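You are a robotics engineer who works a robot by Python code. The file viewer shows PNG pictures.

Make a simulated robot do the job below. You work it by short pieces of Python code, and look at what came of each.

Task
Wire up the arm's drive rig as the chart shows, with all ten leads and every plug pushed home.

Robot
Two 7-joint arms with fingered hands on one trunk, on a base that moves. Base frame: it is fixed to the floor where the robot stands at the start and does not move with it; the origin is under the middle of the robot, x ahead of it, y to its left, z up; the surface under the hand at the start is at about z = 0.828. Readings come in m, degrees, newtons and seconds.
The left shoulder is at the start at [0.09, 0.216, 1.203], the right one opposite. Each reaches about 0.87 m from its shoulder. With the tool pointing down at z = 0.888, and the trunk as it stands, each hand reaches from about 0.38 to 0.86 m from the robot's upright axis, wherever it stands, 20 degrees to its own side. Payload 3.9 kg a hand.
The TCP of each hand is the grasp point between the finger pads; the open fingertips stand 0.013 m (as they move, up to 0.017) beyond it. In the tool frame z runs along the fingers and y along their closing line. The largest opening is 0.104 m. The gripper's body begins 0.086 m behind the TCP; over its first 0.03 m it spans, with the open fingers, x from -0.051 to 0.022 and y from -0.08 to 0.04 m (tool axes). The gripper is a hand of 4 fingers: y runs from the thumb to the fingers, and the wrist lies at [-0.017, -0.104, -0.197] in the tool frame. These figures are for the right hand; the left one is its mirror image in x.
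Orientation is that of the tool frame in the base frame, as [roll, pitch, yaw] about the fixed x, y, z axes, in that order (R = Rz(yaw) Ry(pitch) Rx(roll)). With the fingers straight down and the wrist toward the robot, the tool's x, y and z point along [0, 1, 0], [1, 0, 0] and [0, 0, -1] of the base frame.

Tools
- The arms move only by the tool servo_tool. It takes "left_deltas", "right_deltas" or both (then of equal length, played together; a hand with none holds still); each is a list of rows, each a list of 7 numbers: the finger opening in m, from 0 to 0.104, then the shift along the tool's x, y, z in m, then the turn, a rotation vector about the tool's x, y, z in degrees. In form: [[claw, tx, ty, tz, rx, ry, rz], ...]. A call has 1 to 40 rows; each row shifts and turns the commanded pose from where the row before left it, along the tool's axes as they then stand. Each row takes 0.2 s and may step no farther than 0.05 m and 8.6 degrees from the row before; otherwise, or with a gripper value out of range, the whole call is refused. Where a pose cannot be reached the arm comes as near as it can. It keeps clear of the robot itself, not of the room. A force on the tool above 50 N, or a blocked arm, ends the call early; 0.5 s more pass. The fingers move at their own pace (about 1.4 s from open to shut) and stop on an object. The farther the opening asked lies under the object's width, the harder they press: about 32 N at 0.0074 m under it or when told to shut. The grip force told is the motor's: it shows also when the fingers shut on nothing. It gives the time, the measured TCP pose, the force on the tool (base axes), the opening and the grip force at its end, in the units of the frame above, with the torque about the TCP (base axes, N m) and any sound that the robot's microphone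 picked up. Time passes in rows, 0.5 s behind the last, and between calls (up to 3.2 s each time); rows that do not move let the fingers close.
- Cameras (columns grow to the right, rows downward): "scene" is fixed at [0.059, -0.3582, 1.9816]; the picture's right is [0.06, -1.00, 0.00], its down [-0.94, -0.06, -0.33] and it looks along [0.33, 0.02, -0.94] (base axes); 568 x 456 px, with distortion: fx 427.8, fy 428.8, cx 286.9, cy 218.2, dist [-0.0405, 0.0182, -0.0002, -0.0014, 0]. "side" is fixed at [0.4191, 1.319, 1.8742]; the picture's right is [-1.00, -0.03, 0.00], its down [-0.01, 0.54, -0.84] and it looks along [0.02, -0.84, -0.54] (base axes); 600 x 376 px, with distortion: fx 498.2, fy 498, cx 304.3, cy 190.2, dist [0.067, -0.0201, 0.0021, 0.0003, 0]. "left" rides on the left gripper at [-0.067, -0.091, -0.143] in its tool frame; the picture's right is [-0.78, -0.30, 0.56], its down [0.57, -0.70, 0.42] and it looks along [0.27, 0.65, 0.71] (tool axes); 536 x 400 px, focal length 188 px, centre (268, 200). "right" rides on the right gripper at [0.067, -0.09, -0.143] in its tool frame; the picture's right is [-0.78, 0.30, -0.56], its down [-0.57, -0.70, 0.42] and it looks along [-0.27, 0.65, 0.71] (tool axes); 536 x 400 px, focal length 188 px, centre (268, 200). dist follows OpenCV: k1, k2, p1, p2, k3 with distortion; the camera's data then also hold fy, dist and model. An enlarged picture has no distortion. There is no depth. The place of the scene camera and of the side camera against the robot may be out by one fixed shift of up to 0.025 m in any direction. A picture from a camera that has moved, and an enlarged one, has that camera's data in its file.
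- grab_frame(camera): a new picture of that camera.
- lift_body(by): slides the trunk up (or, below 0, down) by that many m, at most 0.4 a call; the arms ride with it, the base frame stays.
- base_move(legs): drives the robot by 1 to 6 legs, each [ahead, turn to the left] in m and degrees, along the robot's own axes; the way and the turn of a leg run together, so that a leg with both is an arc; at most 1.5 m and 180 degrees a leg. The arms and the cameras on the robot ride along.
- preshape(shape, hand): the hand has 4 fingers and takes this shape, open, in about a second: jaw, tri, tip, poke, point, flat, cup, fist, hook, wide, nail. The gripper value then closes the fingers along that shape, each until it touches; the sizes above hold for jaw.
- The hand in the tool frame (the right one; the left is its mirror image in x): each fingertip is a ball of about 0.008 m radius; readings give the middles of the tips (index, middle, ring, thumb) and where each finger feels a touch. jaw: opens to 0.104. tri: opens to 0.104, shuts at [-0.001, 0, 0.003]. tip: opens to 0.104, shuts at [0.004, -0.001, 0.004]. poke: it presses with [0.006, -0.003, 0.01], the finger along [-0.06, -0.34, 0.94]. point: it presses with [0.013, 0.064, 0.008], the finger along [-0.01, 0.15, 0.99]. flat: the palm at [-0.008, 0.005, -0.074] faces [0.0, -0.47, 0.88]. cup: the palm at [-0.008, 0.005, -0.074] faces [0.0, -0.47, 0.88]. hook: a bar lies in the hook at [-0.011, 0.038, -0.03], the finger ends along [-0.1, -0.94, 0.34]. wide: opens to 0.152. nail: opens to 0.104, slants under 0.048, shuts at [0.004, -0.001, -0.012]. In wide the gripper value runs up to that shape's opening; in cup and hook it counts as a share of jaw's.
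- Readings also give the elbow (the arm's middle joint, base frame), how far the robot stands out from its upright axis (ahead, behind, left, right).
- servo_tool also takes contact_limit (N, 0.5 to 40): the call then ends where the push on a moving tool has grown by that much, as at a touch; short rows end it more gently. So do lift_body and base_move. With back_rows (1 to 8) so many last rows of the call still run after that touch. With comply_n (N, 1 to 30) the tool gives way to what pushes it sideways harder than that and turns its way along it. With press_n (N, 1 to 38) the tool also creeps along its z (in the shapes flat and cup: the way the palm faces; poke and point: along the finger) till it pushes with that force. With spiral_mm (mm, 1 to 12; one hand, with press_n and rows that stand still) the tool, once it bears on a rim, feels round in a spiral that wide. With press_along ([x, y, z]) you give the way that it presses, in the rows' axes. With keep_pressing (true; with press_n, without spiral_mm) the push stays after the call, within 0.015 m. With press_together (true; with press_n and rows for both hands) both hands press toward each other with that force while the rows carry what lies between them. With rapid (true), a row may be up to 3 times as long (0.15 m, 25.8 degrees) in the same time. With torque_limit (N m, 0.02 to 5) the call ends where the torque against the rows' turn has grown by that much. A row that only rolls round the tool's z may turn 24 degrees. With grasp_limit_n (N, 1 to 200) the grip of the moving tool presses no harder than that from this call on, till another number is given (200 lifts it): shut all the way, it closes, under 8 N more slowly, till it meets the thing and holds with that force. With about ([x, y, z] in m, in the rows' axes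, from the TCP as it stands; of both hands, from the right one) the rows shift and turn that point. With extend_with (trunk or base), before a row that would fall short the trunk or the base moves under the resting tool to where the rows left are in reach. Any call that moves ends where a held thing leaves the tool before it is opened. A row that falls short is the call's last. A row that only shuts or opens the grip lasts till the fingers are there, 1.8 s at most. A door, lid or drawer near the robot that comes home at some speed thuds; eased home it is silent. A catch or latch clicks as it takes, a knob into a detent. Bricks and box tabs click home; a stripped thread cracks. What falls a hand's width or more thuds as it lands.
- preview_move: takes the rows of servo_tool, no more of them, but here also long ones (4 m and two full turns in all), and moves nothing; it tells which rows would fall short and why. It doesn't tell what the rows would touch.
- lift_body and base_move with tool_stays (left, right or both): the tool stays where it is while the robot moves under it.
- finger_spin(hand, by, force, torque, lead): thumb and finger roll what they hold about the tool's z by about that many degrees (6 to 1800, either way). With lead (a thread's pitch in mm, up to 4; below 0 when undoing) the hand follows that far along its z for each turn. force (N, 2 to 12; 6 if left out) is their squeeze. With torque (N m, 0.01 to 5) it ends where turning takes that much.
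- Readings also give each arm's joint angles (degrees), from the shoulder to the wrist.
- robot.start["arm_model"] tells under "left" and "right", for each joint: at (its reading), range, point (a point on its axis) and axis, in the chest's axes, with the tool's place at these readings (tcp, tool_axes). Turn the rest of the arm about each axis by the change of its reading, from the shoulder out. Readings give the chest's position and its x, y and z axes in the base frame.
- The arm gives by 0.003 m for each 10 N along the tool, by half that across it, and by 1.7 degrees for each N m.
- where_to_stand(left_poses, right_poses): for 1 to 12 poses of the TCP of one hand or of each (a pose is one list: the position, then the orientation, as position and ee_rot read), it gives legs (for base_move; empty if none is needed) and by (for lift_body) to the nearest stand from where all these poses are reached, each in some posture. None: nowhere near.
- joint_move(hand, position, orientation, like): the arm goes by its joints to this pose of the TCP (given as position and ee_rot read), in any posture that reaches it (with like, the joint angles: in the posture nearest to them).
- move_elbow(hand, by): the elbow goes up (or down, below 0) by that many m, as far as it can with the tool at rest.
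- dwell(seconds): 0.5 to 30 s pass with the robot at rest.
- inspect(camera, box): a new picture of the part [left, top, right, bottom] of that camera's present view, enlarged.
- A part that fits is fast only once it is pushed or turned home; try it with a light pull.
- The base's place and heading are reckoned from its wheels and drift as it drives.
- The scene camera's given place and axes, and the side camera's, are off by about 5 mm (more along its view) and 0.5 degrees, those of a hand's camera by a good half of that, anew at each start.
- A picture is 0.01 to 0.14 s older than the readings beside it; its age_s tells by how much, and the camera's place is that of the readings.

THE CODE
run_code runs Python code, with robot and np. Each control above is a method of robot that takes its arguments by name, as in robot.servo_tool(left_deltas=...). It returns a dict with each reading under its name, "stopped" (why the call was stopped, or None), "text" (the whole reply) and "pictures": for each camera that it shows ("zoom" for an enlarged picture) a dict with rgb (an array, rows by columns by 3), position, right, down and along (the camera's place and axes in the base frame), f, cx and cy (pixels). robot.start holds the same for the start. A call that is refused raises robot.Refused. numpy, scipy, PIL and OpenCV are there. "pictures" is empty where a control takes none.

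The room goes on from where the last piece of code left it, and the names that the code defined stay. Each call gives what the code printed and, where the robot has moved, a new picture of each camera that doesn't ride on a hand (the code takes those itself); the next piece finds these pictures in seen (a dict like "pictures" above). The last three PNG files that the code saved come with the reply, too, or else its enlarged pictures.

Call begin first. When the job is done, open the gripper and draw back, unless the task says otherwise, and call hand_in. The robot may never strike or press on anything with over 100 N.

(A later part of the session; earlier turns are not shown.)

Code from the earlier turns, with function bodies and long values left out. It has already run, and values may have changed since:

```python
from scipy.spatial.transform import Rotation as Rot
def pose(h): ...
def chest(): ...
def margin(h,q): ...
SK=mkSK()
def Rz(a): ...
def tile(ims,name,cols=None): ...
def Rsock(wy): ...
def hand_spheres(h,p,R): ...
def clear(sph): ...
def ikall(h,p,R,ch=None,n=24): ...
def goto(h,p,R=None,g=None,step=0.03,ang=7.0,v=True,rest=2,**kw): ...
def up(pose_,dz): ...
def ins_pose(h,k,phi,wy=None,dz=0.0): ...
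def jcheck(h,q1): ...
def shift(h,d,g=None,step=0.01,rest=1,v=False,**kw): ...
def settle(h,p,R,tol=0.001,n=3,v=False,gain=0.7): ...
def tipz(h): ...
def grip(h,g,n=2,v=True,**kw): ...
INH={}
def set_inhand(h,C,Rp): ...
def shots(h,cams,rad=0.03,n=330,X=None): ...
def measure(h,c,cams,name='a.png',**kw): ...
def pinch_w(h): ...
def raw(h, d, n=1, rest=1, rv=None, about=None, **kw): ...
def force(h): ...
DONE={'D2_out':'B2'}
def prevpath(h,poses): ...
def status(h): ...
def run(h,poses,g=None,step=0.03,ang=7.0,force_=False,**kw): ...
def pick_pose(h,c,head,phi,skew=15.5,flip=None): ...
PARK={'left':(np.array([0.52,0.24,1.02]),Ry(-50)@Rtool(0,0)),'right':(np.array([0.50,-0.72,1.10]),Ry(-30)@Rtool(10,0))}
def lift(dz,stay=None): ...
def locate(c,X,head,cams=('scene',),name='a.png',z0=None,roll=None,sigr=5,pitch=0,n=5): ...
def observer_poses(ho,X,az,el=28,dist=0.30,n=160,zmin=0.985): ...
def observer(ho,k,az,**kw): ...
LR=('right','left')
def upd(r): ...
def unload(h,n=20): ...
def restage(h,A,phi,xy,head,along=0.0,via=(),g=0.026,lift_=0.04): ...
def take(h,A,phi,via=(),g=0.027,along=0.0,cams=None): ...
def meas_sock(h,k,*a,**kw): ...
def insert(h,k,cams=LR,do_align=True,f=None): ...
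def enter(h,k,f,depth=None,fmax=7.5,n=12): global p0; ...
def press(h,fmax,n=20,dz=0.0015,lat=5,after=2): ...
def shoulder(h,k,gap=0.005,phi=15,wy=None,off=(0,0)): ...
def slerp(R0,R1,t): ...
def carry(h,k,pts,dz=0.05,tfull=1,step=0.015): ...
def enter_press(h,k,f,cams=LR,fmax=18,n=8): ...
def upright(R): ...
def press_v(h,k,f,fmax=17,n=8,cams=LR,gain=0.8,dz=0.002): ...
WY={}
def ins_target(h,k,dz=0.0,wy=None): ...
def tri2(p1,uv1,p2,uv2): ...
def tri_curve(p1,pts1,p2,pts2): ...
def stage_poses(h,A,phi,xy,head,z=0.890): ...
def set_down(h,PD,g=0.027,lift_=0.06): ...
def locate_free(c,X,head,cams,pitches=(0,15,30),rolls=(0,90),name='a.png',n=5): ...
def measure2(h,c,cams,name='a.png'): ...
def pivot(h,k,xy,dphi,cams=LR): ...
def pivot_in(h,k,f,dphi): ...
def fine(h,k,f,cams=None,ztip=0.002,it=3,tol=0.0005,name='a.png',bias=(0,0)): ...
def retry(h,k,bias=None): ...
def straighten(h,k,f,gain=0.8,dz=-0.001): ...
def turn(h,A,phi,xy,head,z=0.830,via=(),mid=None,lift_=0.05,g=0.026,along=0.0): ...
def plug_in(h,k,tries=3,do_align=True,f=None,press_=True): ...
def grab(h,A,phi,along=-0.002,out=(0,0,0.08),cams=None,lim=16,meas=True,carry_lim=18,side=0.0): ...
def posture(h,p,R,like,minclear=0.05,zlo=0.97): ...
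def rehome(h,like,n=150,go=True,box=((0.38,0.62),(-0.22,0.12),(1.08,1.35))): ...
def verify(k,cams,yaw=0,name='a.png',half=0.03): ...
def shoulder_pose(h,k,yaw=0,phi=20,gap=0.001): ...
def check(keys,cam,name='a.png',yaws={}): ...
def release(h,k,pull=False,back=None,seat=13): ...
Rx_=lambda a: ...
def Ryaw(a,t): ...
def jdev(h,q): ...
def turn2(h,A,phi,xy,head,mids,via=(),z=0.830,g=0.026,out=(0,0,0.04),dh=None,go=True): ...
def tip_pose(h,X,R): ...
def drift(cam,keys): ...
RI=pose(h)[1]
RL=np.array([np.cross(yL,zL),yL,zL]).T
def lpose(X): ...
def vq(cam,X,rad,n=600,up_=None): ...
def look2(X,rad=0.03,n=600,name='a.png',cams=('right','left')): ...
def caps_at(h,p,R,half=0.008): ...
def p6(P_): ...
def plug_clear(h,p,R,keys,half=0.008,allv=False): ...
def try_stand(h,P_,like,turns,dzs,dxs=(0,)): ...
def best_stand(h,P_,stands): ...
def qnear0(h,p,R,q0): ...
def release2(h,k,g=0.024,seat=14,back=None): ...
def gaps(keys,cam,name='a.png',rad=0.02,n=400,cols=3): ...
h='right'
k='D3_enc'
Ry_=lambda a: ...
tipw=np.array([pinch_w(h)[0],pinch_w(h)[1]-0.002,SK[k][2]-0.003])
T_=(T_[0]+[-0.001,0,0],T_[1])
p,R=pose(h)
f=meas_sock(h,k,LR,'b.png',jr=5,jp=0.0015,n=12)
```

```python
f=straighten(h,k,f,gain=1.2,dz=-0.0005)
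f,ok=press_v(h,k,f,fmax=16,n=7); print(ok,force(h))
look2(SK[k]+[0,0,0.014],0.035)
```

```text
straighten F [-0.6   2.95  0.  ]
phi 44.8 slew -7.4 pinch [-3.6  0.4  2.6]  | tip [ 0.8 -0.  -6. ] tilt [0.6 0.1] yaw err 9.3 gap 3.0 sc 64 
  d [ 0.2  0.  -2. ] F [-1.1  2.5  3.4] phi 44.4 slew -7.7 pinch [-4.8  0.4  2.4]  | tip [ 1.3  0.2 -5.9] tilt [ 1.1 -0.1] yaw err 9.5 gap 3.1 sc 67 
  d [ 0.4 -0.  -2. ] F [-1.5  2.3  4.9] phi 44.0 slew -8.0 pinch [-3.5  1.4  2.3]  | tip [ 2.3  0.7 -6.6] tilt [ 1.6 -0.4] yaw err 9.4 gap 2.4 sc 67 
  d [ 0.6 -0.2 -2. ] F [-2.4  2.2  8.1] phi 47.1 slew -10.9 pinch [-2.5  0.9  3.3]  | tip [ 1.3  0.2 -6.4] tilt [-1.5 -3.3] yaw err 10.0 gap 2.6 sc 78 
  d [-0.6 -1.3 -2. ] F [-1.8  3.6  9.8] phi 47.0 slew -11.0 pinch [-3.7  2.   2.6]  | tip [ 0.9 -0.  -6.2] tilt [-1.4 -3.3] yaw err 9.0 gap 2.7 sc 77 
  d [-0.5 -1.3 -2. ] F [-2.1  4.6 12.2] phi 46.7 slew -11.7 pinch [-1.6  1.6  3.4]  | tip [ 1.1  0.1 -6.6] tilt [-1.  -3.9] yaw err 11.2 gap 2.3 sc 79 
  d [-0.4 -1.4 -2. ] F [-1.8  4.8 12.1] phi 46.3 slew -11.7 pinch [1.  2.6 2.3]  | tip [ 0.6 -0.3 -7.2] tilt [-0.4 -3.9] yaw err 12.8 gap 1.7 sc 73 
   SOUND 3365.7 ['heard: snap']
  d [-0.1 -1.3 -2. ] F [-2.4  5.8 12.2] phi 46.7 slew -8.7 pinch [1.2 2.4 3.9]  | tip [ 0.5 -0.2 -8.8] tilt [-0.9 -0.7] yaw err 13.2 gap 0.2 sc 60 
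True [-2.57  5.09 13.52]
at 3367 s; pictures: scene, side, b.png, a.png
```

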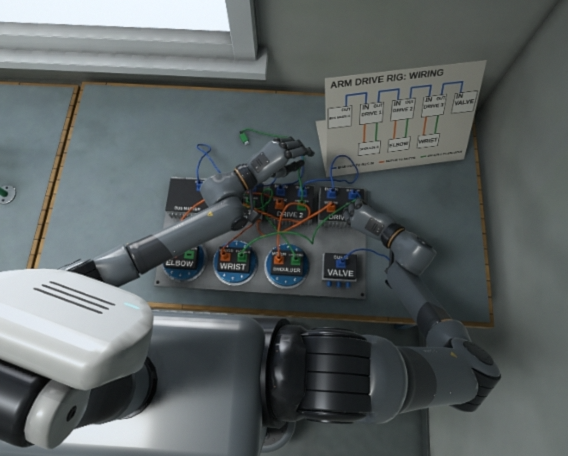

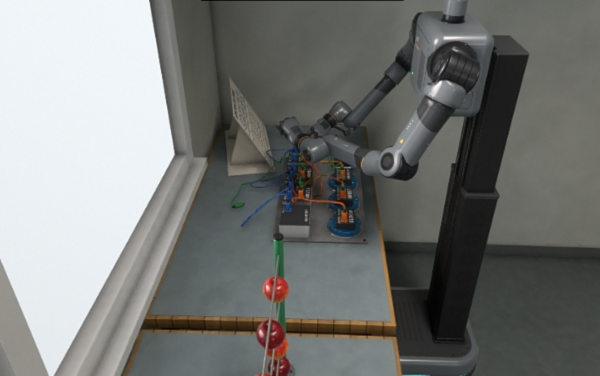

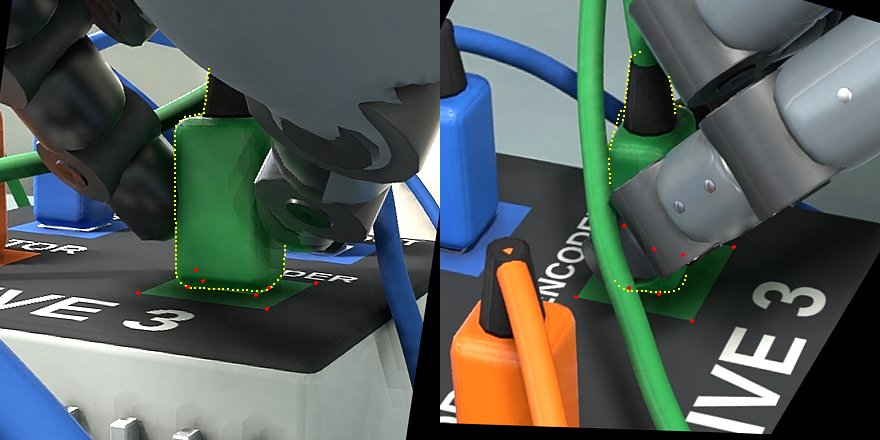

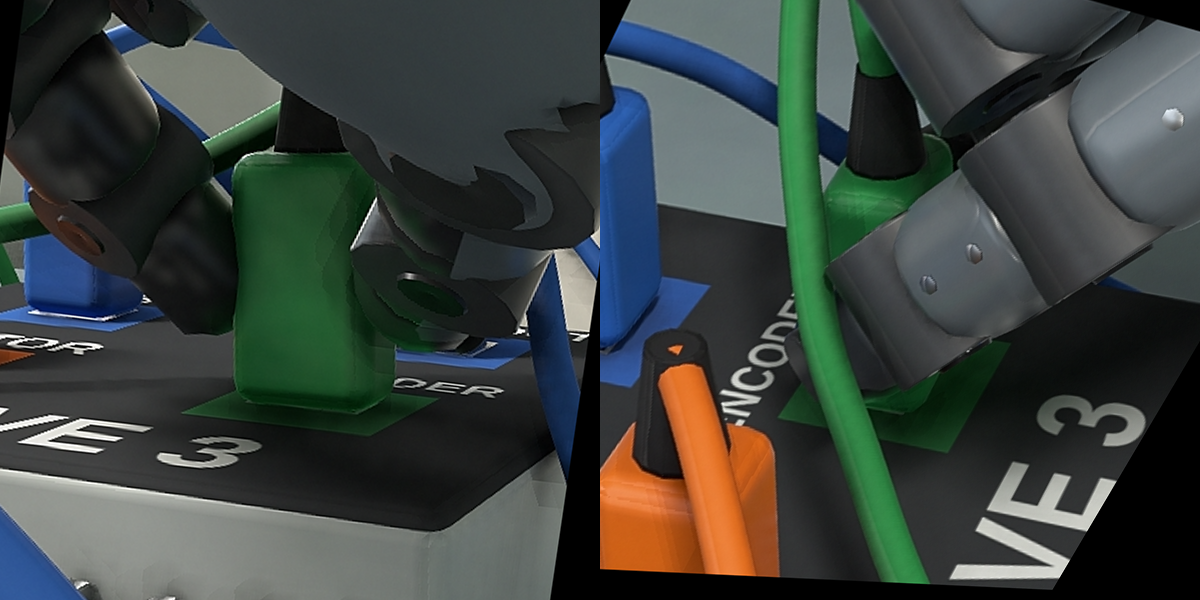

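```python
unload(h); print(force(h),tipz(h))
grip(h,0.026,n=2,v=False); print(force(h))
p,R=pose(h); d=-R[:,2]+np.array([0,0,0.6]); d/=np.linalg.norm(d)
r=shift(h,d*0.04,step=0.008,contact_limit=3,v=True)
gaps(['D3_enc','D3_out','D3_in','D3_mot','D2_enc','D2_out'],'right','a.png')
r=shift(h,d*0.04+[0,-0.02,0.07],step=0.02,contact_limit=3,v=True); DONE[k]=True
print(check(['D3_enc','D3_out','D3_in'],'left','b.png'))
```

```text
[-1.21  6.07  1.43] [[ 0.4709 -0.5098  0.8972]
 [ 0.4715 -0.5371  0.8983]]
[-0.31  0.51 -0.23]
r p=[0.4504, -0.5323, 0.9339] F=[1.2, -0.4, -1.3] w=0.0244 gf=0.0 q=[-10, 63, -39, 86, 4, 33, -8]    err mm [-0.1 -4.1 -0.7] deg 0.6
r p=[0.4308, -0.556, 1.0385] F=[0.1, -0.4, -0.1] w=0.0244 gf=0.1 q=[-28, 78, -21, 105, 8, 31, -3]    err mm [-0.3 -0.7 -0.3] deg 0.2
D3_enc ['left'] offset mm [0.5 0.3 0.8] tilt [ 2.2 -0.2] score 37
D3_out ['left'] offset mm [-0.2  0.3  0.4] tilt [ 0.2 -1.8] score 79
D3_in ['left'] offset mm [-0.2  0.2  0.6] tilt [0.3 0.2] score 71
{'D3_enc': np.float64(0.798773153180346), 'D3_out': np.float64(0.35918822870163736), 'D3_in': np.float64(0.5992063651123619)}
at 3381 s; pictures: scene, side, a.png, b.png
```

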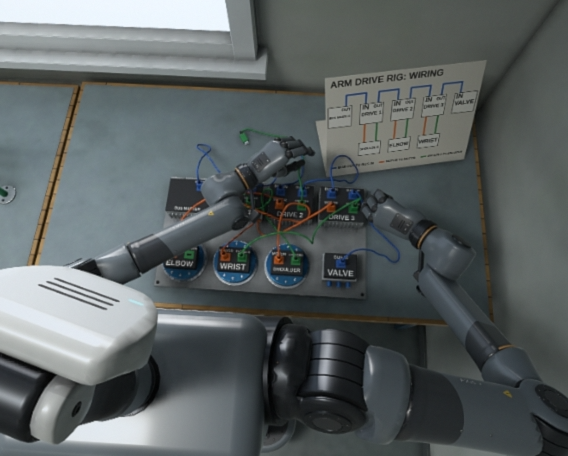

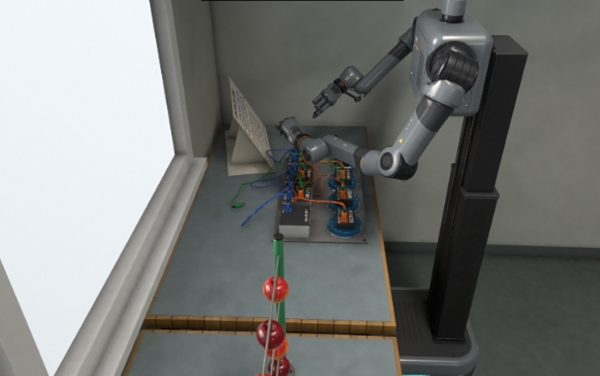

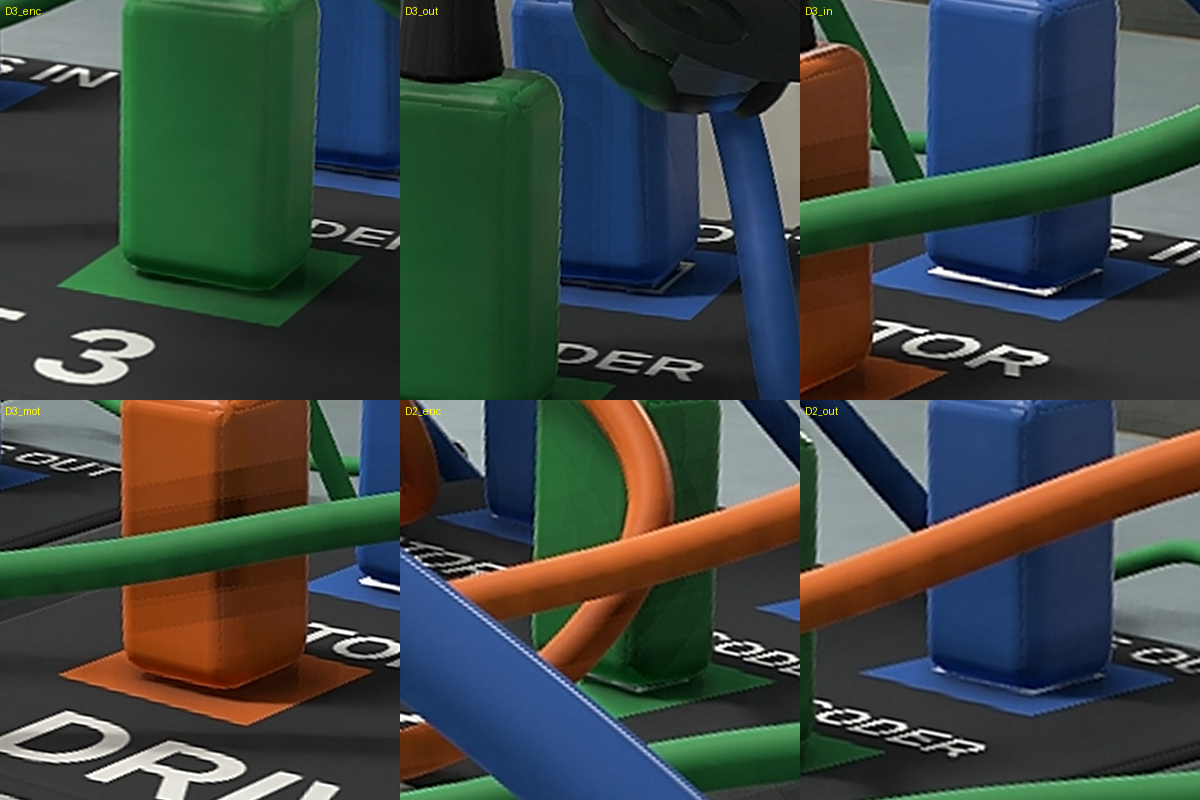

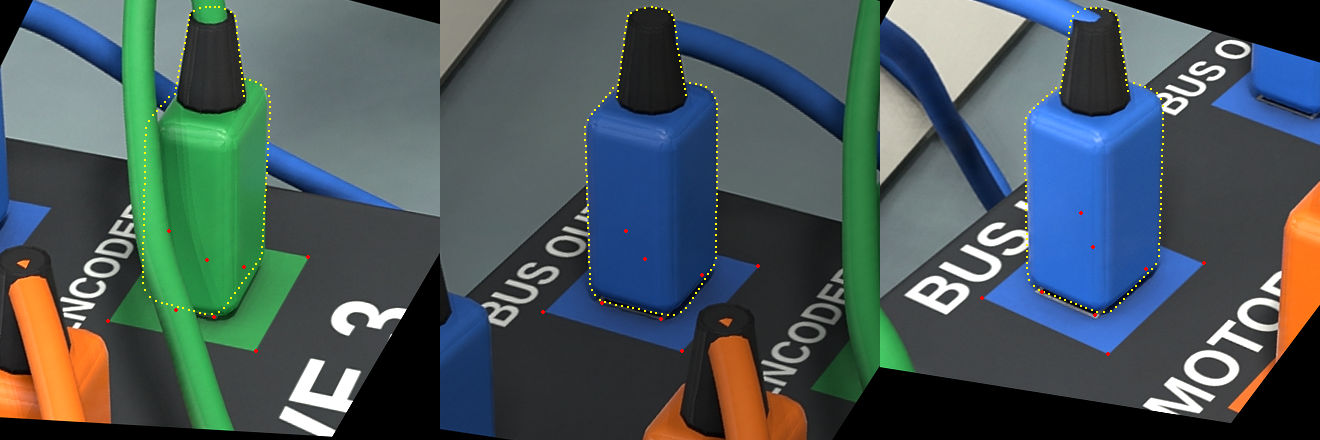

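```python
p,R=pose('left'); run('left',[(p+[0,0.08,0.1],R),(np.array([0.52,0.05,1.2]),slerp(R,PARK['left'][1],0.6))])
p,R=pose('right'); run('right',[(np.array([0.44,-0.60,1.2]),R)])
Gb=locate('g',(0.71,-0.197),200,('scene','side'),'a.png'); Gb['col']='g'
h='left'; k='EL_enc'; WY.pop('EL_enc',None)
for phi in (80,88,96):
    pk=pick_pose(h,[*Gb['c'][:2],0.83],Gb['head'],phi); print(phi,[(np.round(s[0],3),s[2]) for s in hand_spheres(h,*pk)],clear(hand_spheres(h,*pk)))
    try_stand(h,pk,[30,20,-40,50,0,-40,-20],(0,),(-0.1,-0.16,-0.22),(0,0.05))
tile([vq('side',np.array([0.66,-0.22,0.86]),0.16,600,np.array([0,0,1.]))['rgb'],vq('scene',np.array([0.66,-0.22,0.86]),0.16,600)['rgb']],'b.png',cols=2)
```

```text
preview: every row is in reach
l p=[0.5172, 0.047, 1.1986] F=[0.03, 0.73, 0.08] w=0.0246 gf=0.0 q=[-21, 40, -6, 130, 25, -9, 13]    err mm [-2.8 -3.  -1.4] deg 0.3
   margin 13 clear 0.297 fore-pole elbow [-0.0204, 0.2108, 1.2048]
preview: every row is in reach
r p=[0.4391, -0.603, 1.1981] F=[-0.14, 0.35, 0.42] w=0.0244 gf=0.0 q=[-58, 84, 24, 109, -2, 38, 23]    err mm [-0.9 -3.  -1.9] deg 0.4
   margin 7 clear 0.179 fore-rwall elbow [-0.0314, -0.6968, 1.4371]
  roll 0 score 151;  roll 90 score 114; -> g [ 0.7054 -0.1996  0.8244] head -150.0 pitch -0.1 bank -4.2 roll 0 ['scene', 'side'] off [ 0.  -0.1  0.2  0.4]
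80 [(array([ 0.695, -0.124,  0.975]), 'wrist'), (array([ 0.619, -0.166,  0.988]), 'cam'), (array([ 0.718, -0.163,  0.94 ]), 'palm'), (array([ 0.744, -0.193,  0.919]), 'palm')] (np.float64(0.039321781485681204), 'palm-sill')
0 0 -0.22 [ 62.   6. -30.  35.  58. -58. -21.] m 29 clear 0.039 palm-sill body 0.147 elbow [ 0.34 -0.01  1.08] wr [ 0.67 -0.09  1.03]
0.05 0 -0.1 [ 52.   4. -35.  34.  59. -46. -26.] m 27 clear 0.039 palm-sill body 0.118 elbow [ 0.36 -0.01  1.15] wr [ 0.67 -0.09  1.03]
0.05 0 -0.16 [ 47.   9. -32.  54.  51. -56. -15.] m 32 clear 0.039 palm-sill body 0.117 elbow [0.35 0.03 1.08] wr [ 0.67 -0.09  1.03]
0.05 0 -0.22 [ 47.  12. -31.  64.  50. -64.  -9.] m 35 clear 0.039 palm-sill body 0.126 elbow [0.35 0.04 1.02] wr [ 0.67 -0.09  1.03]
88 [(array([ 0.677, -0.134,  0.977]), 'wrist'), (array([ 0.6  , -0.177,  0.978]), 'cam'), (array([ 0.705, -0.171,  0.943]), 'palm'), (array([ 0.733, -0.199,  0.923]), 'palm')] (np.float64(0.04632873443919133), 'palm-sill')
0 0 -0.16 [ 58.   5. -36.  34.  54. -46. -22.] m 28 clear 0.046 palm-sill body 0.133 elbow [ 0.32 -0.01  1.12] wr [ 0.65 -0.11  1.03]
0 0 -0.22 [ 55.   9. -32.  50.  47. -56. -14.] m 32 clear 0.046 palm-sill body 0.136 elbow [0.32 0.01 1.05] wr [ 0.65 -0.11  1.03]
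0.05 0 -0.1 [ 44.   7. -38.  48.  45. -44. -16.] m 30 clear 0.046 palm-sill body 0.102 elbow [0.33 0.01 1.12] wr [ 0.65 -0.11  1.03]
0.05 0 -0.16 [ 42.  10. -35.  62.  41. -54. -10.] m 33 clear 0.046 palm-sill body 0.107 elbow [0.33 0.04 1.06] wr [ 0.65 -0.11  1.03]
0.05 0 -0.22 [ 43.  13. -33.  71.  40. -62.  -6.] m 36 clear 0.046 palm-sill body 0.117 elbow [0.33 0.05 1.01] wr [ 0.65 -0.11  1.03]
96 [(array([ 0.659, -0.145,  0.977]), 'wrist'), (array([ 0.583, -0.187,  0.966]), 'cam'), (array([ 0.691, -0.178,  0.944]), 'palm'), (array([ 0.722, -0.206,  0.926]), 'palm')] (np.float64(0.0555050482028029), 'palm-sill')
0 0 -0.1 [ 64.   2. -74.  21.  85. -25. -23.] m 19 clear 0.056 palm-sill body 0.130 elbow [ 0.32 -0.04  1.19] wr [ 0.63 -0.12  1.03]
0 0 -0.16 [ 50.   7. -38.  47.  40. -44. -13.] m 30 clear 0.056 palm-sill body 0.119 elbow [0.3  0.01 1.09] wr [ 0.63 -0.12  1.03]
0 0 -0.22 [ 50.  10. -35.  59.  37. -53.  -9.] m 33 clear 0.056 palm-sill body 0.126 elbow [0.31 0.02 1.03] wr [ 0.63 -0.12  1.03]
0.05 0 -0.1 [ 39.   8. -41.  55.  32. -41.  -9.] m 31 clear 0.056 palm-sill body 0.089 elbow [0.32 0.02 1.11] wr [ 0.63 -0.12  1.03]
0.05 0 -0.16 [ 38.  11. -38.  67.  30. -51.  -6.] m 34 clear 0.056 palm-sill body 0.097 elbow [0.31 0.04 1.05] wr [ 0.63 -0.12  1.03]
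0.05 0 -0.22 [ 39.  13. -36.  76.  31. -59.  -4.] m 36 clear 0.056 palm-sill body 0.108 elbow [0.32 0.05 0.99] wr [ 0.63 -0.12  1.03]
at 3388 s; pictures: scene, side, a.png, b.png
```

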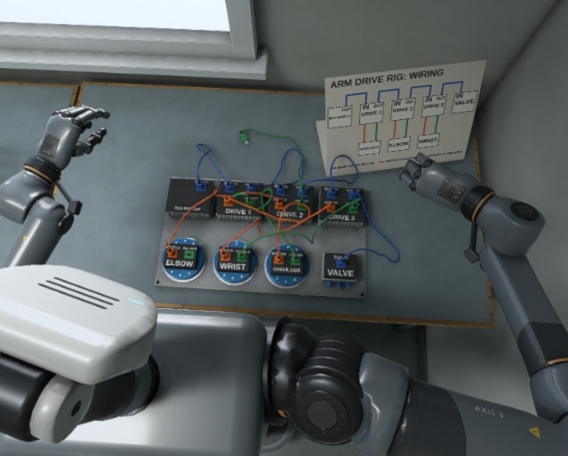

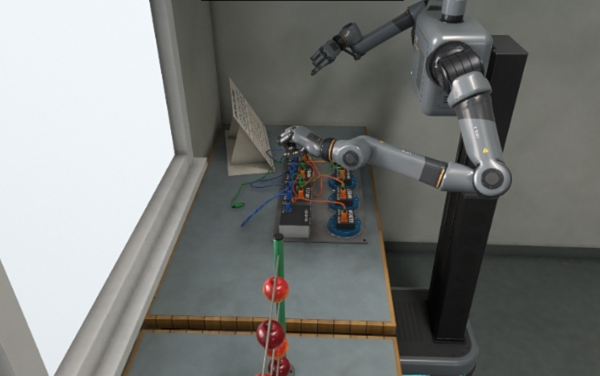

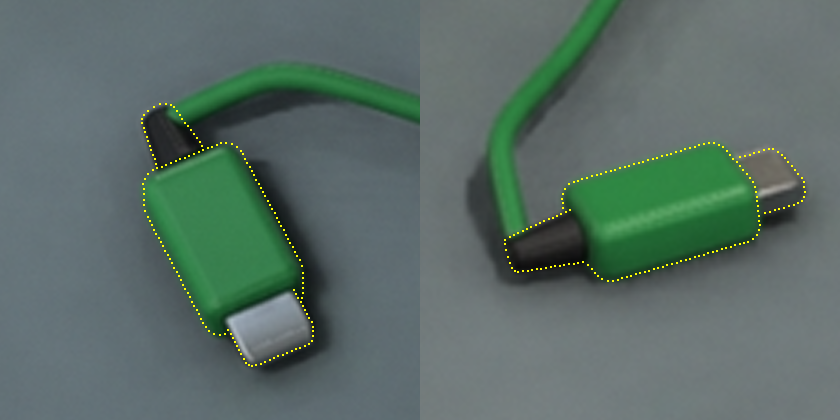

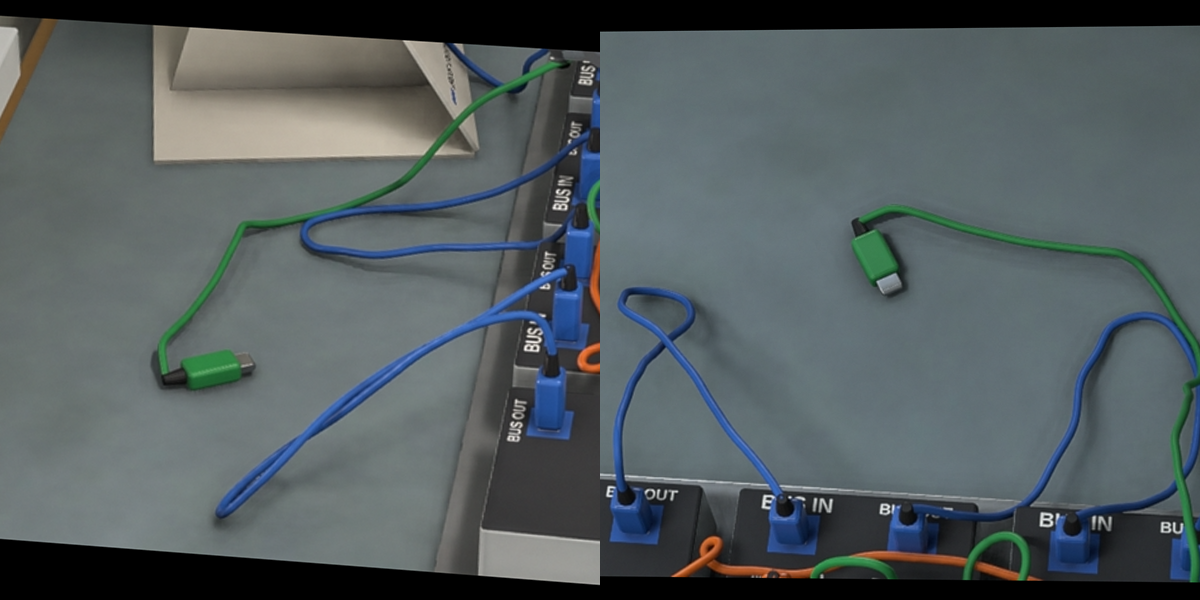

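```python
phi=86; pk=pick_pose(h,[*Gb['c'][:2],0.83],Gb['head'],phi)
print(posture('right',np.array([0.45,-0.60,1.30]),RI,[0,70,-35,110,10,10,0]))
p,R=pose(h)
ok=run(h,[(np.array([0.60,-0.06,1.2]),slerp(R,pk[1],0.6)),up(pk,0.33)+()],g=0.028)
q,e=qnear0(h,*up(pk,0.07+0.2),[52,12,-36,62,45,-58,-12]); print(np.round(q),e,margin(h,q),jcheck(h,q))
```

```text
[-42.  70.  38. 110. -44.  47.  67.] e 0.0000 m 24 (np.float64(0.17892655447239952), 'fore-rwall') body 0.277 lo 1.199
r p=[0.4509, -0.5987, 1.3008] F=[-0.2, 0.5, 0.1] w=0.0244 gf=0.1 q=[-42, 70, 37, 110, -43, 46, 66]    elbow [-0.0481, -0.6886, 1.3684]
   margin 24 clear 0.199 upper-rwall elbow [-0.0481, -0.6886, 1.3684]
True
preview: every row is in reach
l p=[0.7068, -0.1939, 1.1653] F=[0.38, -0.11, -0.14] w=0.0276 gf=0.1 q=[63, 23, -45, 65, 63, -62, -1]    err mm [-1.9  3.   1.9] deg 0.4
   margin 47 clear 0.136 palm-wall elbow [0.3452, 0.0691, 1.3258]
[ 57.  12. -32.  56.  50. -62. -10.] 2.6200826312276497e-16 35.02310376901449 ((np.float64(0.061122651546491505), 'tcp-sill'), np.float64(0.14744064129350376), np.float64(1.1034001316091544))
at 3394 s; pictures: scene, side
```

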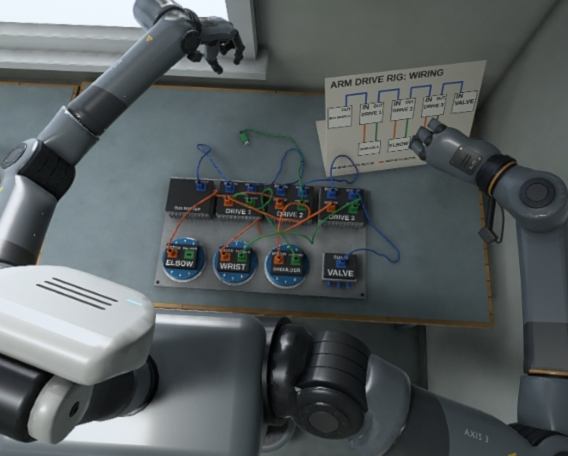

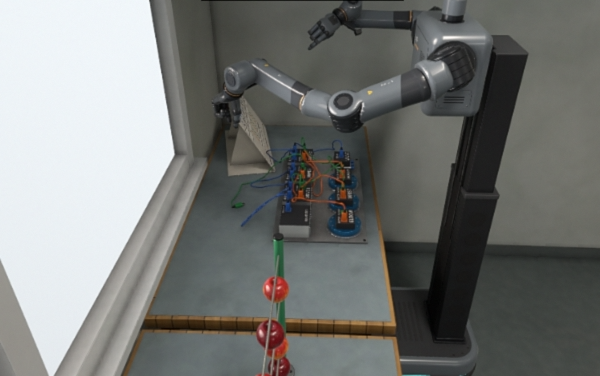

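```python
lift(-0.19); status(h); status('right')
ok=run(h,[up(pk,0.07)],contact_limit=3); print(prevpath(h,[up(pk,-0.005)]))
tile([vq('side',np.array([0.62,-0.12,0.96]),0.22,600,np.array([0,0,1.]))['rgb'],vq('left',Gb['c'],0.1,600)['rgb']],'b.png',cols=2)
```

```text
chest z 1.2287 L [0.7073, -0.1943, 0.977] R [0.4513, -0.5993, 1.1101] None
   margin 47 clear 0.041 palm-sill elbow [0.3453, 0.0651, 1.1368]
   margin 24 clear 0.198 fore-rwall elbow [-0.0447, -0.6858, 1.1768]
preview: every row is in reach
l p=[0.7086, -0.1986, 0.9021] F=[0.07, 0.04, -0.13] w=0.0276 gf=0.0 q=[60, 18, -47, 56, 63, -54, -6]    err mm [-0.1 -1.7 -1.3] deg 0.2
   margin 42 clear 0.034 palm-sill elbow [0.3374, 0.0496, 1.1161]
preview: every row is in reach
True
at 3401 s; pictures: scene, side, b.png
```

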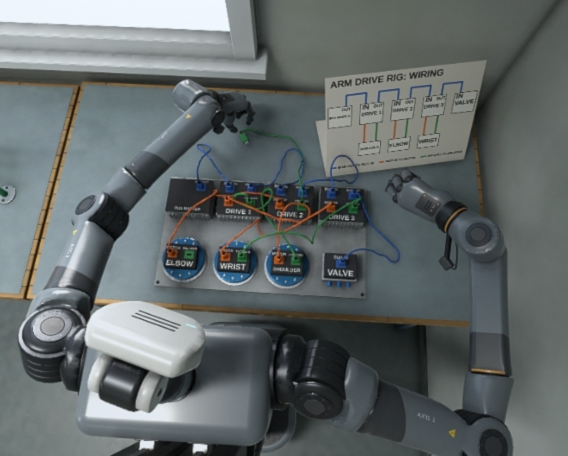

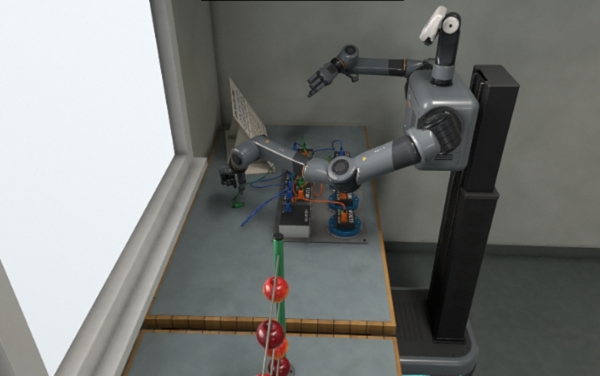

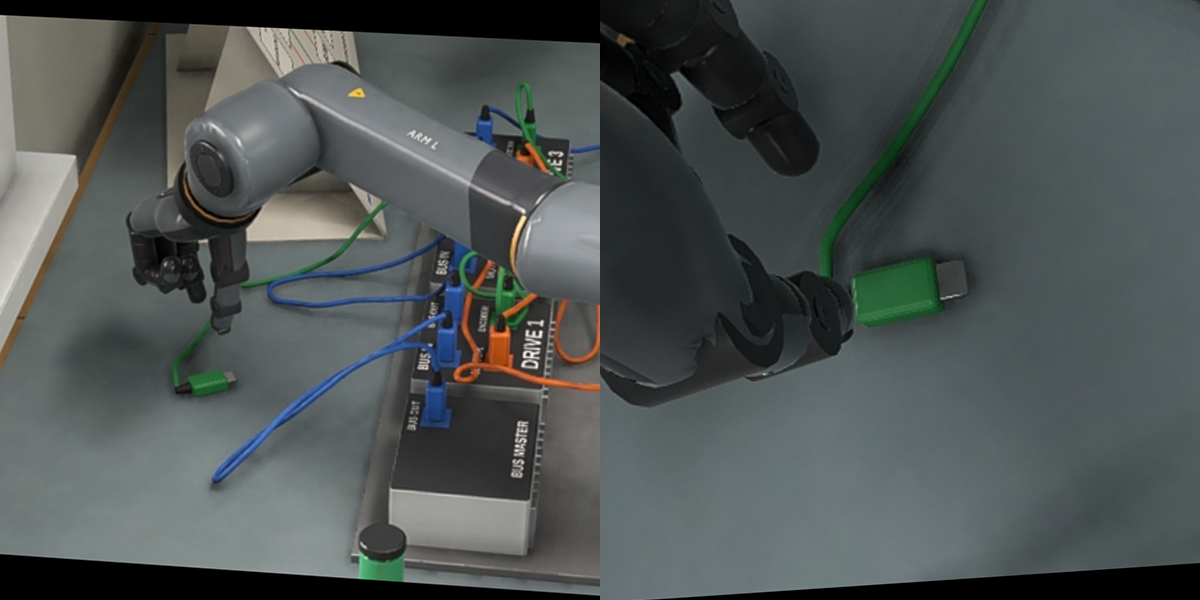

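```python
ok=grab(h,Gb,phi,along=-0.004,out=(-0.02,0,0.08),cams=('left','side')); print(ok)
```

```text
hand camera sees plug shifted by [ 1.1 -0.4  0. ] score 73
settled err mm [ 0.2  0.8 -0.5]
l p=[0.7129, -0.1953, 0.8331] F=[0.6, -0.1, -0.6] w=0.0279 gf=0.0 q=[61, 10, -47, 39, 66, -47, -16] STOP stopped in row 13 (left hand): the force on the tool changed by as much as was asked; the    err mm [-0.1 -0.1  5.7] deg 0.1
tips [0.83   0.8305]
[-0.0091, 0.0123, 0.0045] [0.0016, -0.0158, 0.0019]
l p=[0.6921, -0.1944, 0.9108] F=[-0.8, 0.6, -0.3] w=0.0133 gf=15.6 q=[57, 21, -45, 65, 59, -57, -2]   [' [[-0.0069, 0.0084, 0.0037], -, -, [-0.0026, -0.0095, 0.0029]]'] err mm [ 1.1  0.7 -1.7] deg 0.1
phi 85.4 slew 1.1 pinch [-3.4  0.4  3.6] | axis [-0.857 -0.515 -0.011] width [ 0.514 -0.852 -0.098] tip [ 0.6649 -0.2105  0.9036]
True
at 3414 s; pictures: scene, side, a.png
```

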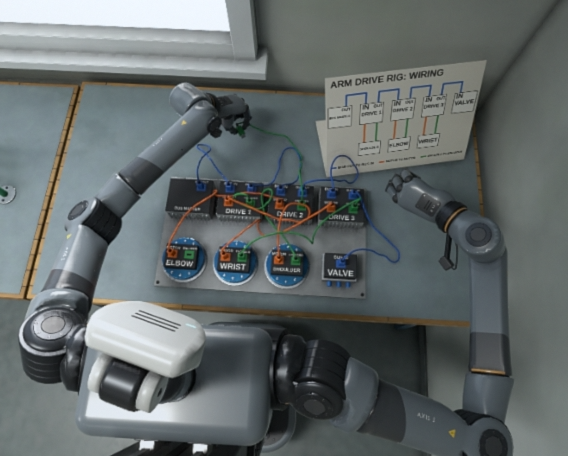

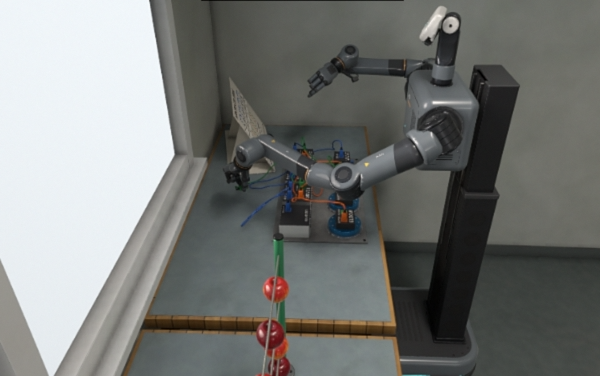

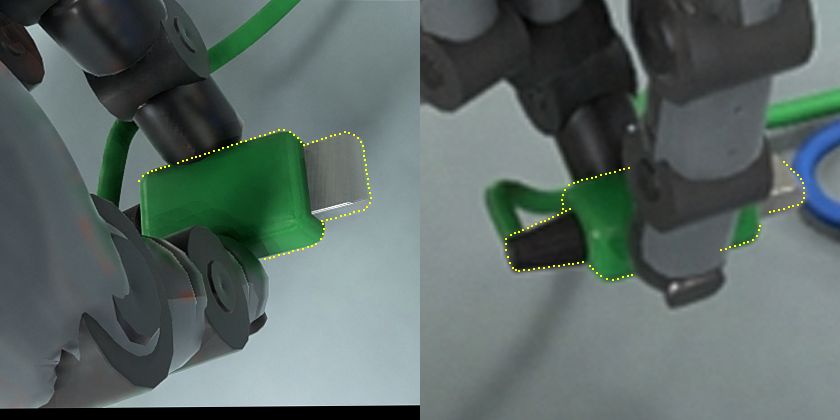

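```python
p,R0_=pose(h)
ok=run(h,[(np.array([0.65,-0.20,0.98]),R0_)],step=0.02)
lift(0.19); print(force(h))
RIL=ins_pose(h,k,47)[1]; print(np.round(RIL,2))
ok=run(h,[(np.array([0.58,-0.19,1.21]),slerp(R0_,RIL,0.5)),(np.array([0.51,-0.17,1.22]),RIL)],step=0.02,ang=6)
f=measure(h,'g',('left','side'),'a.png',n=10,jr=8,sigr=12)
tile(shots(h,['left','side','scene'],rad=0.22,n=460,X=np.array([0.50,-0.25,1.08])),'b.png',cols=3)
M_=np.diag([1.,-1,1]); RR=M_@RL@np.diag([-1.,1,1]); print(np.linalg.det(RR),np.round(RR,2))
def rpose(X): return (np.array(X)-RR@np.array([0.007,0.009,0.004]),RR)
```

```text
preview: every row is in reach
l p=[0.6493, -0.2016, 0.9806] F=[-0.63, 0.08, -0.17] w=0.0132 gf=18.5 q=[55, 28, -44, 84, 57, -66, 9]   [' [[-0.0066, 0.0081, 0.0039], -, -, [-0.0016, -0.0089, 0.0031]]'] err mm [-0.7 -1.6  0.6] deg 0.3
   margin 48 clear 0.098 palm-sill elbow [0.3234, 0.1043, 1.1073]
chest z 1.4175 L [0.6486, -0.2018, 1.1716] R [0.4518, -0.6, 1.3004] None
[-0.38 -0.08  0.04]
[[ 0.66  0.16  0.73]
 [ 0.26 -0.97 -0.03]
 [ 0.7   0.21 -0.68]]
preview: every row is in reach
l p=[0.5107, -0.1711, 1.2213] F=[-0.09, -0.22, -0.02] w=0.0132 gf=17.4 q=[26, 53, -49, 135, 14, -46, -5]   [' [[-0.0054, 0.0082, 0.0043], -, -, [-0.0018, -0.0086, 0.0034]]'] err mm [ 0.7 -1.1  1.3] deg 0.1
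   margin 8 clear 0.275 upper-pole elbow [0.1939, 0.2356, 1.2607]
phi 86.1 slew -0.4 pinch [-4.5  2.1  2.3] | axis [-0.629  0.013 -0.777] width [ 0.068 -0.995 -0.072] tip [ 0.4944 -0.1691  1.1924]
1.0 [[-0.14  0.77  0.62]
 [-0.17 -0.64  0.75]
 [ 0.98  0.    0.22]]
at 3422 s; pictures: scene, side, a.png, b.png
```

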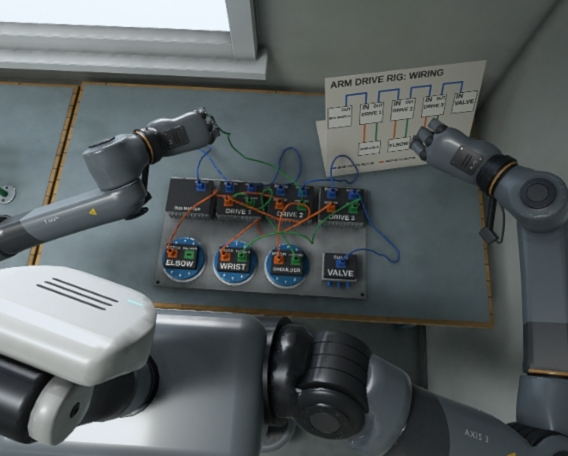

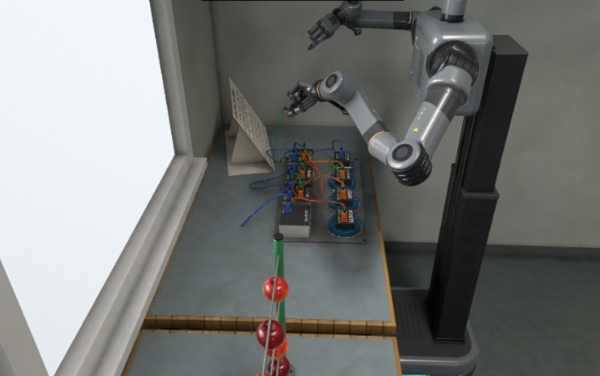

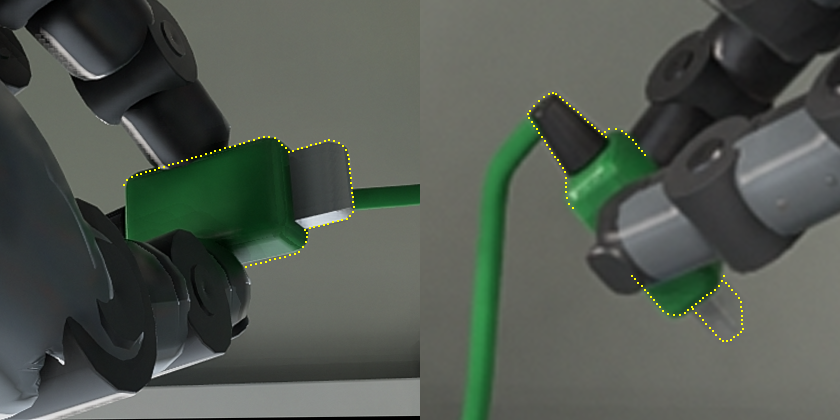

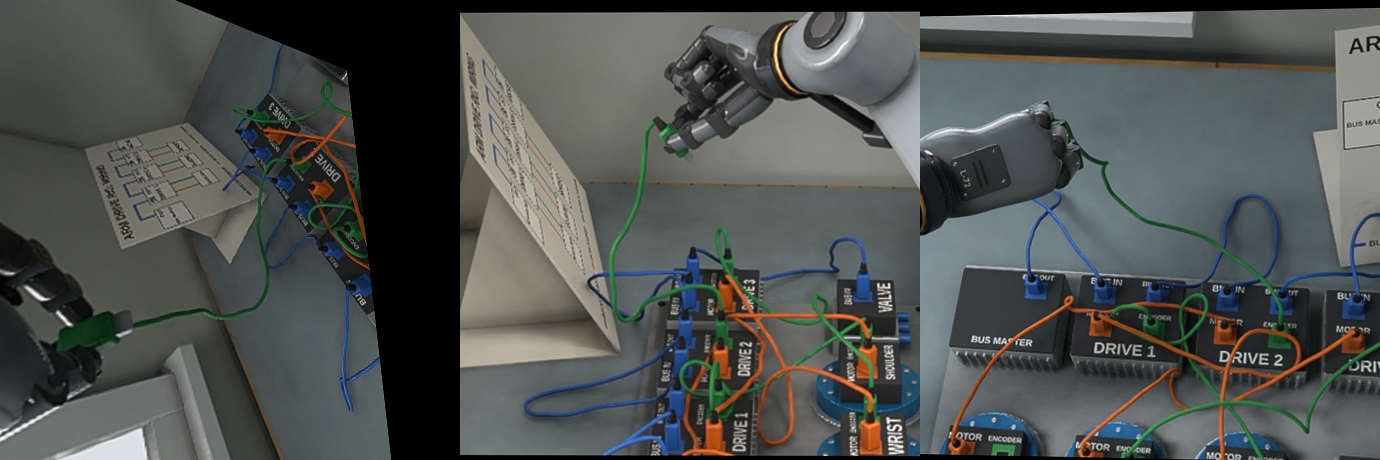

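```python
P0=pinch_w('left'); print(P0, f['c'], f['c']+f['R'][:,0]*0.024)
stand=rpose(P0+[-0.055,-0.04,-0.014]); far=(stand[0]+[-0.03,-0.10,0.0],RR)
o=[a for a in ikall('right',*stand,chest(),24)]; print([(np.round(a[0]).astype(int),round(a[1]),round(a[2][0],3),round(a[3],3)) for a in o[:5]])
p,R=pose('right'); path=[(np.array([0.45,-0.45,1.25]),slerp(R,RR,0.5)),far,stand]
print(prevpath('right',path+[rpose(P0+[-0.008,0,-0.025])]))
```

```text
[ 0.5107 -0.1718  1.2159] [ 0.5095 -0.1694  1.2111] [ 0.4944 -0.1691  1.1924]
[(array([ -17,   22,  -36,  111, -117,  -28, -138]), 33, np.float64(0.209), np.float64(0.026)), (array([  40,   50,  -97,  112,  -68,  -82, -141]), 31, np.float64(0.209), np.float64(0.074)), (array([-20,  21, -38, 131,  96,  25,   1]), 13, np.float64(0.209), np.float64(0.022)), (array([ 15,  48, -66, 132, 111,  64,  12]), 12, np.float64(0.209), np.float64(0.057))]
preview: right hand would fall short: row 10 (row 10: the arm would meet the robot's body; short by 0.017 m and 0.0 degrees; another posture of the arm reaches the last pose; with extend_with the robot looks for a place from which the rows are in reach)
False
at 3422 s; pictures: scene, side
```

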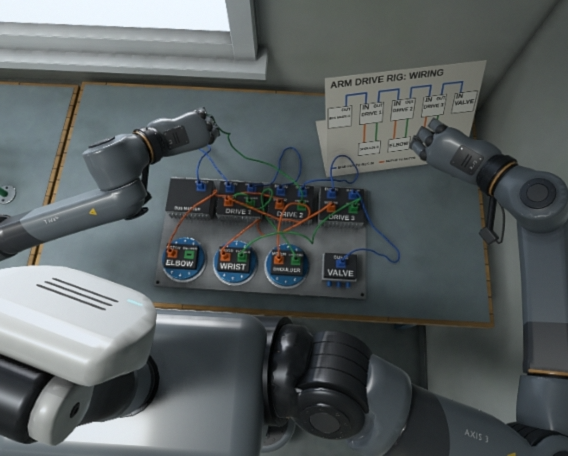

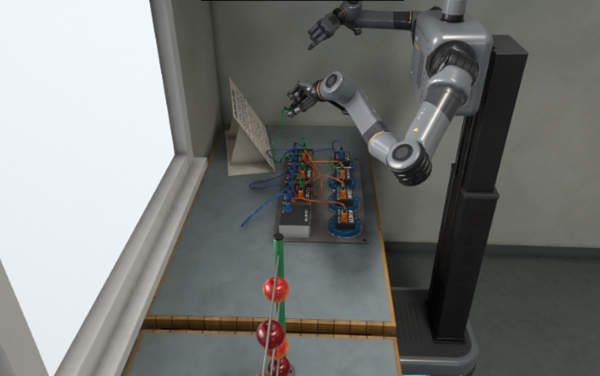

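```python
r=upd(robot.base_move(legs=[[-0.11,0]],tool_stays='left')); print(r['stopped'],pose('left')[0],pose('right')[0],chest()[0]); status('left')
P0=pinch_w('left'); stand=rpose(P0+[-0.055,-0.04,-0.014]); far=(stand[0]+[-0.03,-0.10,0.0],RR)
p,R=pose('right'); path=[(np.array([0.42,-0.45,1.25]),slerp(R,RR,0.5)),far,stand]
print(prevpath('right',path)); print(prevpath('right',path+[rpose(P0+[-0.028,0,-0.012]),rpose(P0+[-0.008,0,-0.025])]))
```

```text
None [ 0.5111 -0.168   1.2201] [ 0.3416 -0.6007  1.2998] [-0.1218 -0.1942  1.4183]
   margin 29 clear 0.332 upper-pole elbow [0.1419, 0.2063, 1.2859]
preview: right hand would fall short: row 9, 10 (row 9: the arm would meet the robot's body; short by 0.004 m and 0.0 degrees; another posture of the arm reaches the last pose; with extend_with the robot looks for a place from which the rows are in reach)
False
preview: right hand would fall short: row 9, 10, 11, 12 (row 9: the arm would meet the robot's body; short by 0.004 m and 0.0 degrees; another posture of the arm reaches the last pose; with extend_with the robot looks for a place from which the rows are in reach)
False
at 3425 s; pictures: scene, side
```

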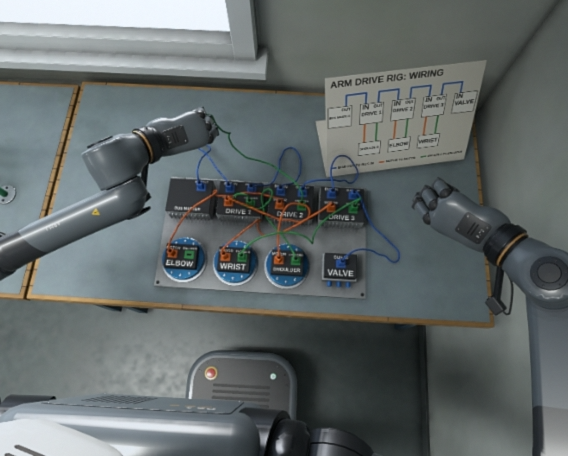

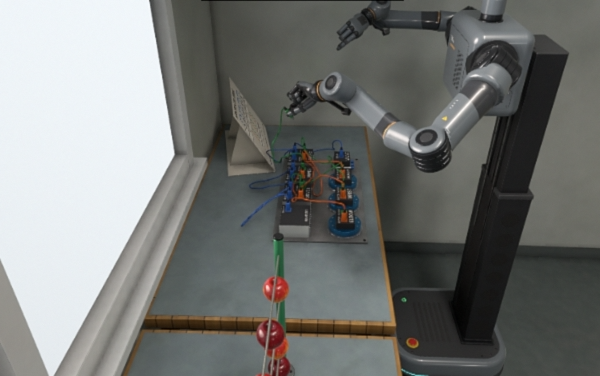

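```python
grip('right',0.003,n=2,v=False)
ok=run('right',path[:2])
def rpose2(X,R): return (np.array(X)-R@np.array([0.007,0.009,0.004]),R)
for nm,Rv in (('RR',RR),('yaw+15',Rz(np.radians(15))@RR),('yaw+30',Rz(np.radians(30))@RR),('pitch',Rot.from_rotvec(np.radians(15)*np.array([0.77,-0.62,0])).as_matrix()@RR)):
    print(nm,np.round(Rv[:,2],2),end=' '); prevpath('right',[rpose2(P0+d,Rv) for d in ([-0.06,-0.08,-0.02],[-0.04,-0.02,-0.014],[-0.028,0,-0.012],[-0.008,0,-0.025])])
```

```text
preview: every row is in reach
r p=[0.4164, -0.3054, 1.1932] F=[-0.07, 0.16, -0.3] w=0.0029 gf=0.0 q=[-20, 0, -20, 113, -3, 5, 95]    err mm [-1.2 -0.7  0.2] deg 0.2
   margin 23 clear 0.211 fore-motors elbow [-0.1294, -0.4035, 1.1361]
RR [0.62 0.75 0.22] preview: right hand would fall short: row 1, 2, 3, 4 (row 1: the arm would meet the robot's body; short by 0.018 m and 0.0 degrees; another posture of the arm reaches the last pose; with extend_with the robot looks for a place from which the rows are in reach)
yaw+15 [0.41 0.89 0.22] preview: every row is in reach
yaw+30 [0.16 0.96 0.22] preview: every row is in reach
pitch [0.57 0.68 0.46] preview: every row is in reach
at 3432 s; pictures: scene, side
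```

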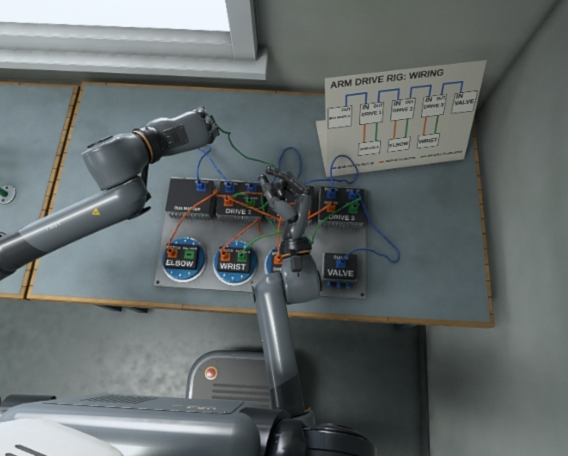

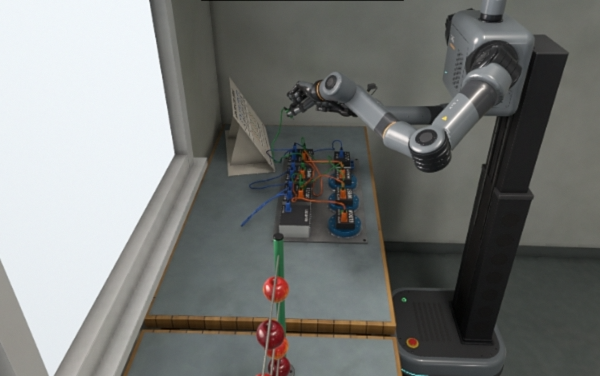

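```python
Rv=Rot.from_rotvec(np.radians(12)*np.array([0.77,-0.62,0])).as_matrix()@Rz(np.radians(5))@RR
f=measure(h,'g',('left','side'),None,n=8,jr=4); P0=pinch_w('left'); tipw=f['c']+f['R'][:,0]*0.024; print(P0,tipw)
P0=np.array([P0[0],tipw[1],P0[2]])
ok=run('right',[rpose2(P0+d,Rv) for d in ([-0.06,-0.08,-0.02],[-0.045,-0.02,-0.012],[-0.036,0,-0.009])],step=0.015,contact_limit=3)
print(tipz('right'),tipz('left'))
tile(shots(h,['left','right','side'],rad=0.045,n=460,X=P0+[-0.015,0,-0.015]),'b.png',cols=3)
```

```text
phi 86.1 slew 0.2 pinch [-3.1  3.3  1. ] | axis [-0.629  0.003 -0.778] width [ 0.088 -0.993 -0.075] tip [ 0.4947 -0.1651  1.1934]
[ 0.5113 -0.1686  1.2149] [ 0.4947 -0.1651  1.1934]
preview: every row is in reach
r p=[0.4686, -0.1597, 1.1982] F=[-0.35, 0.21, 0.2] w=0.0029 gf=0.1 q=[-3, -9, -29, 93, 24, 19, 68]    err mm [1.  0.9 0.5] deg 0.4
   margin 14 clear 0.173 fore-motors elbow [-0.0459, -0.354, 1.1341]
[[ 0.4752 -0.1641  1.2063]
 [ 0.4611 -0.1519  1.1994]] [[ 0.5105 -0.1824  1.2134]
 [ 0.5109 -0.1534  1.215 ]]
at 3440 s; pictures: scene, side, b.png
```

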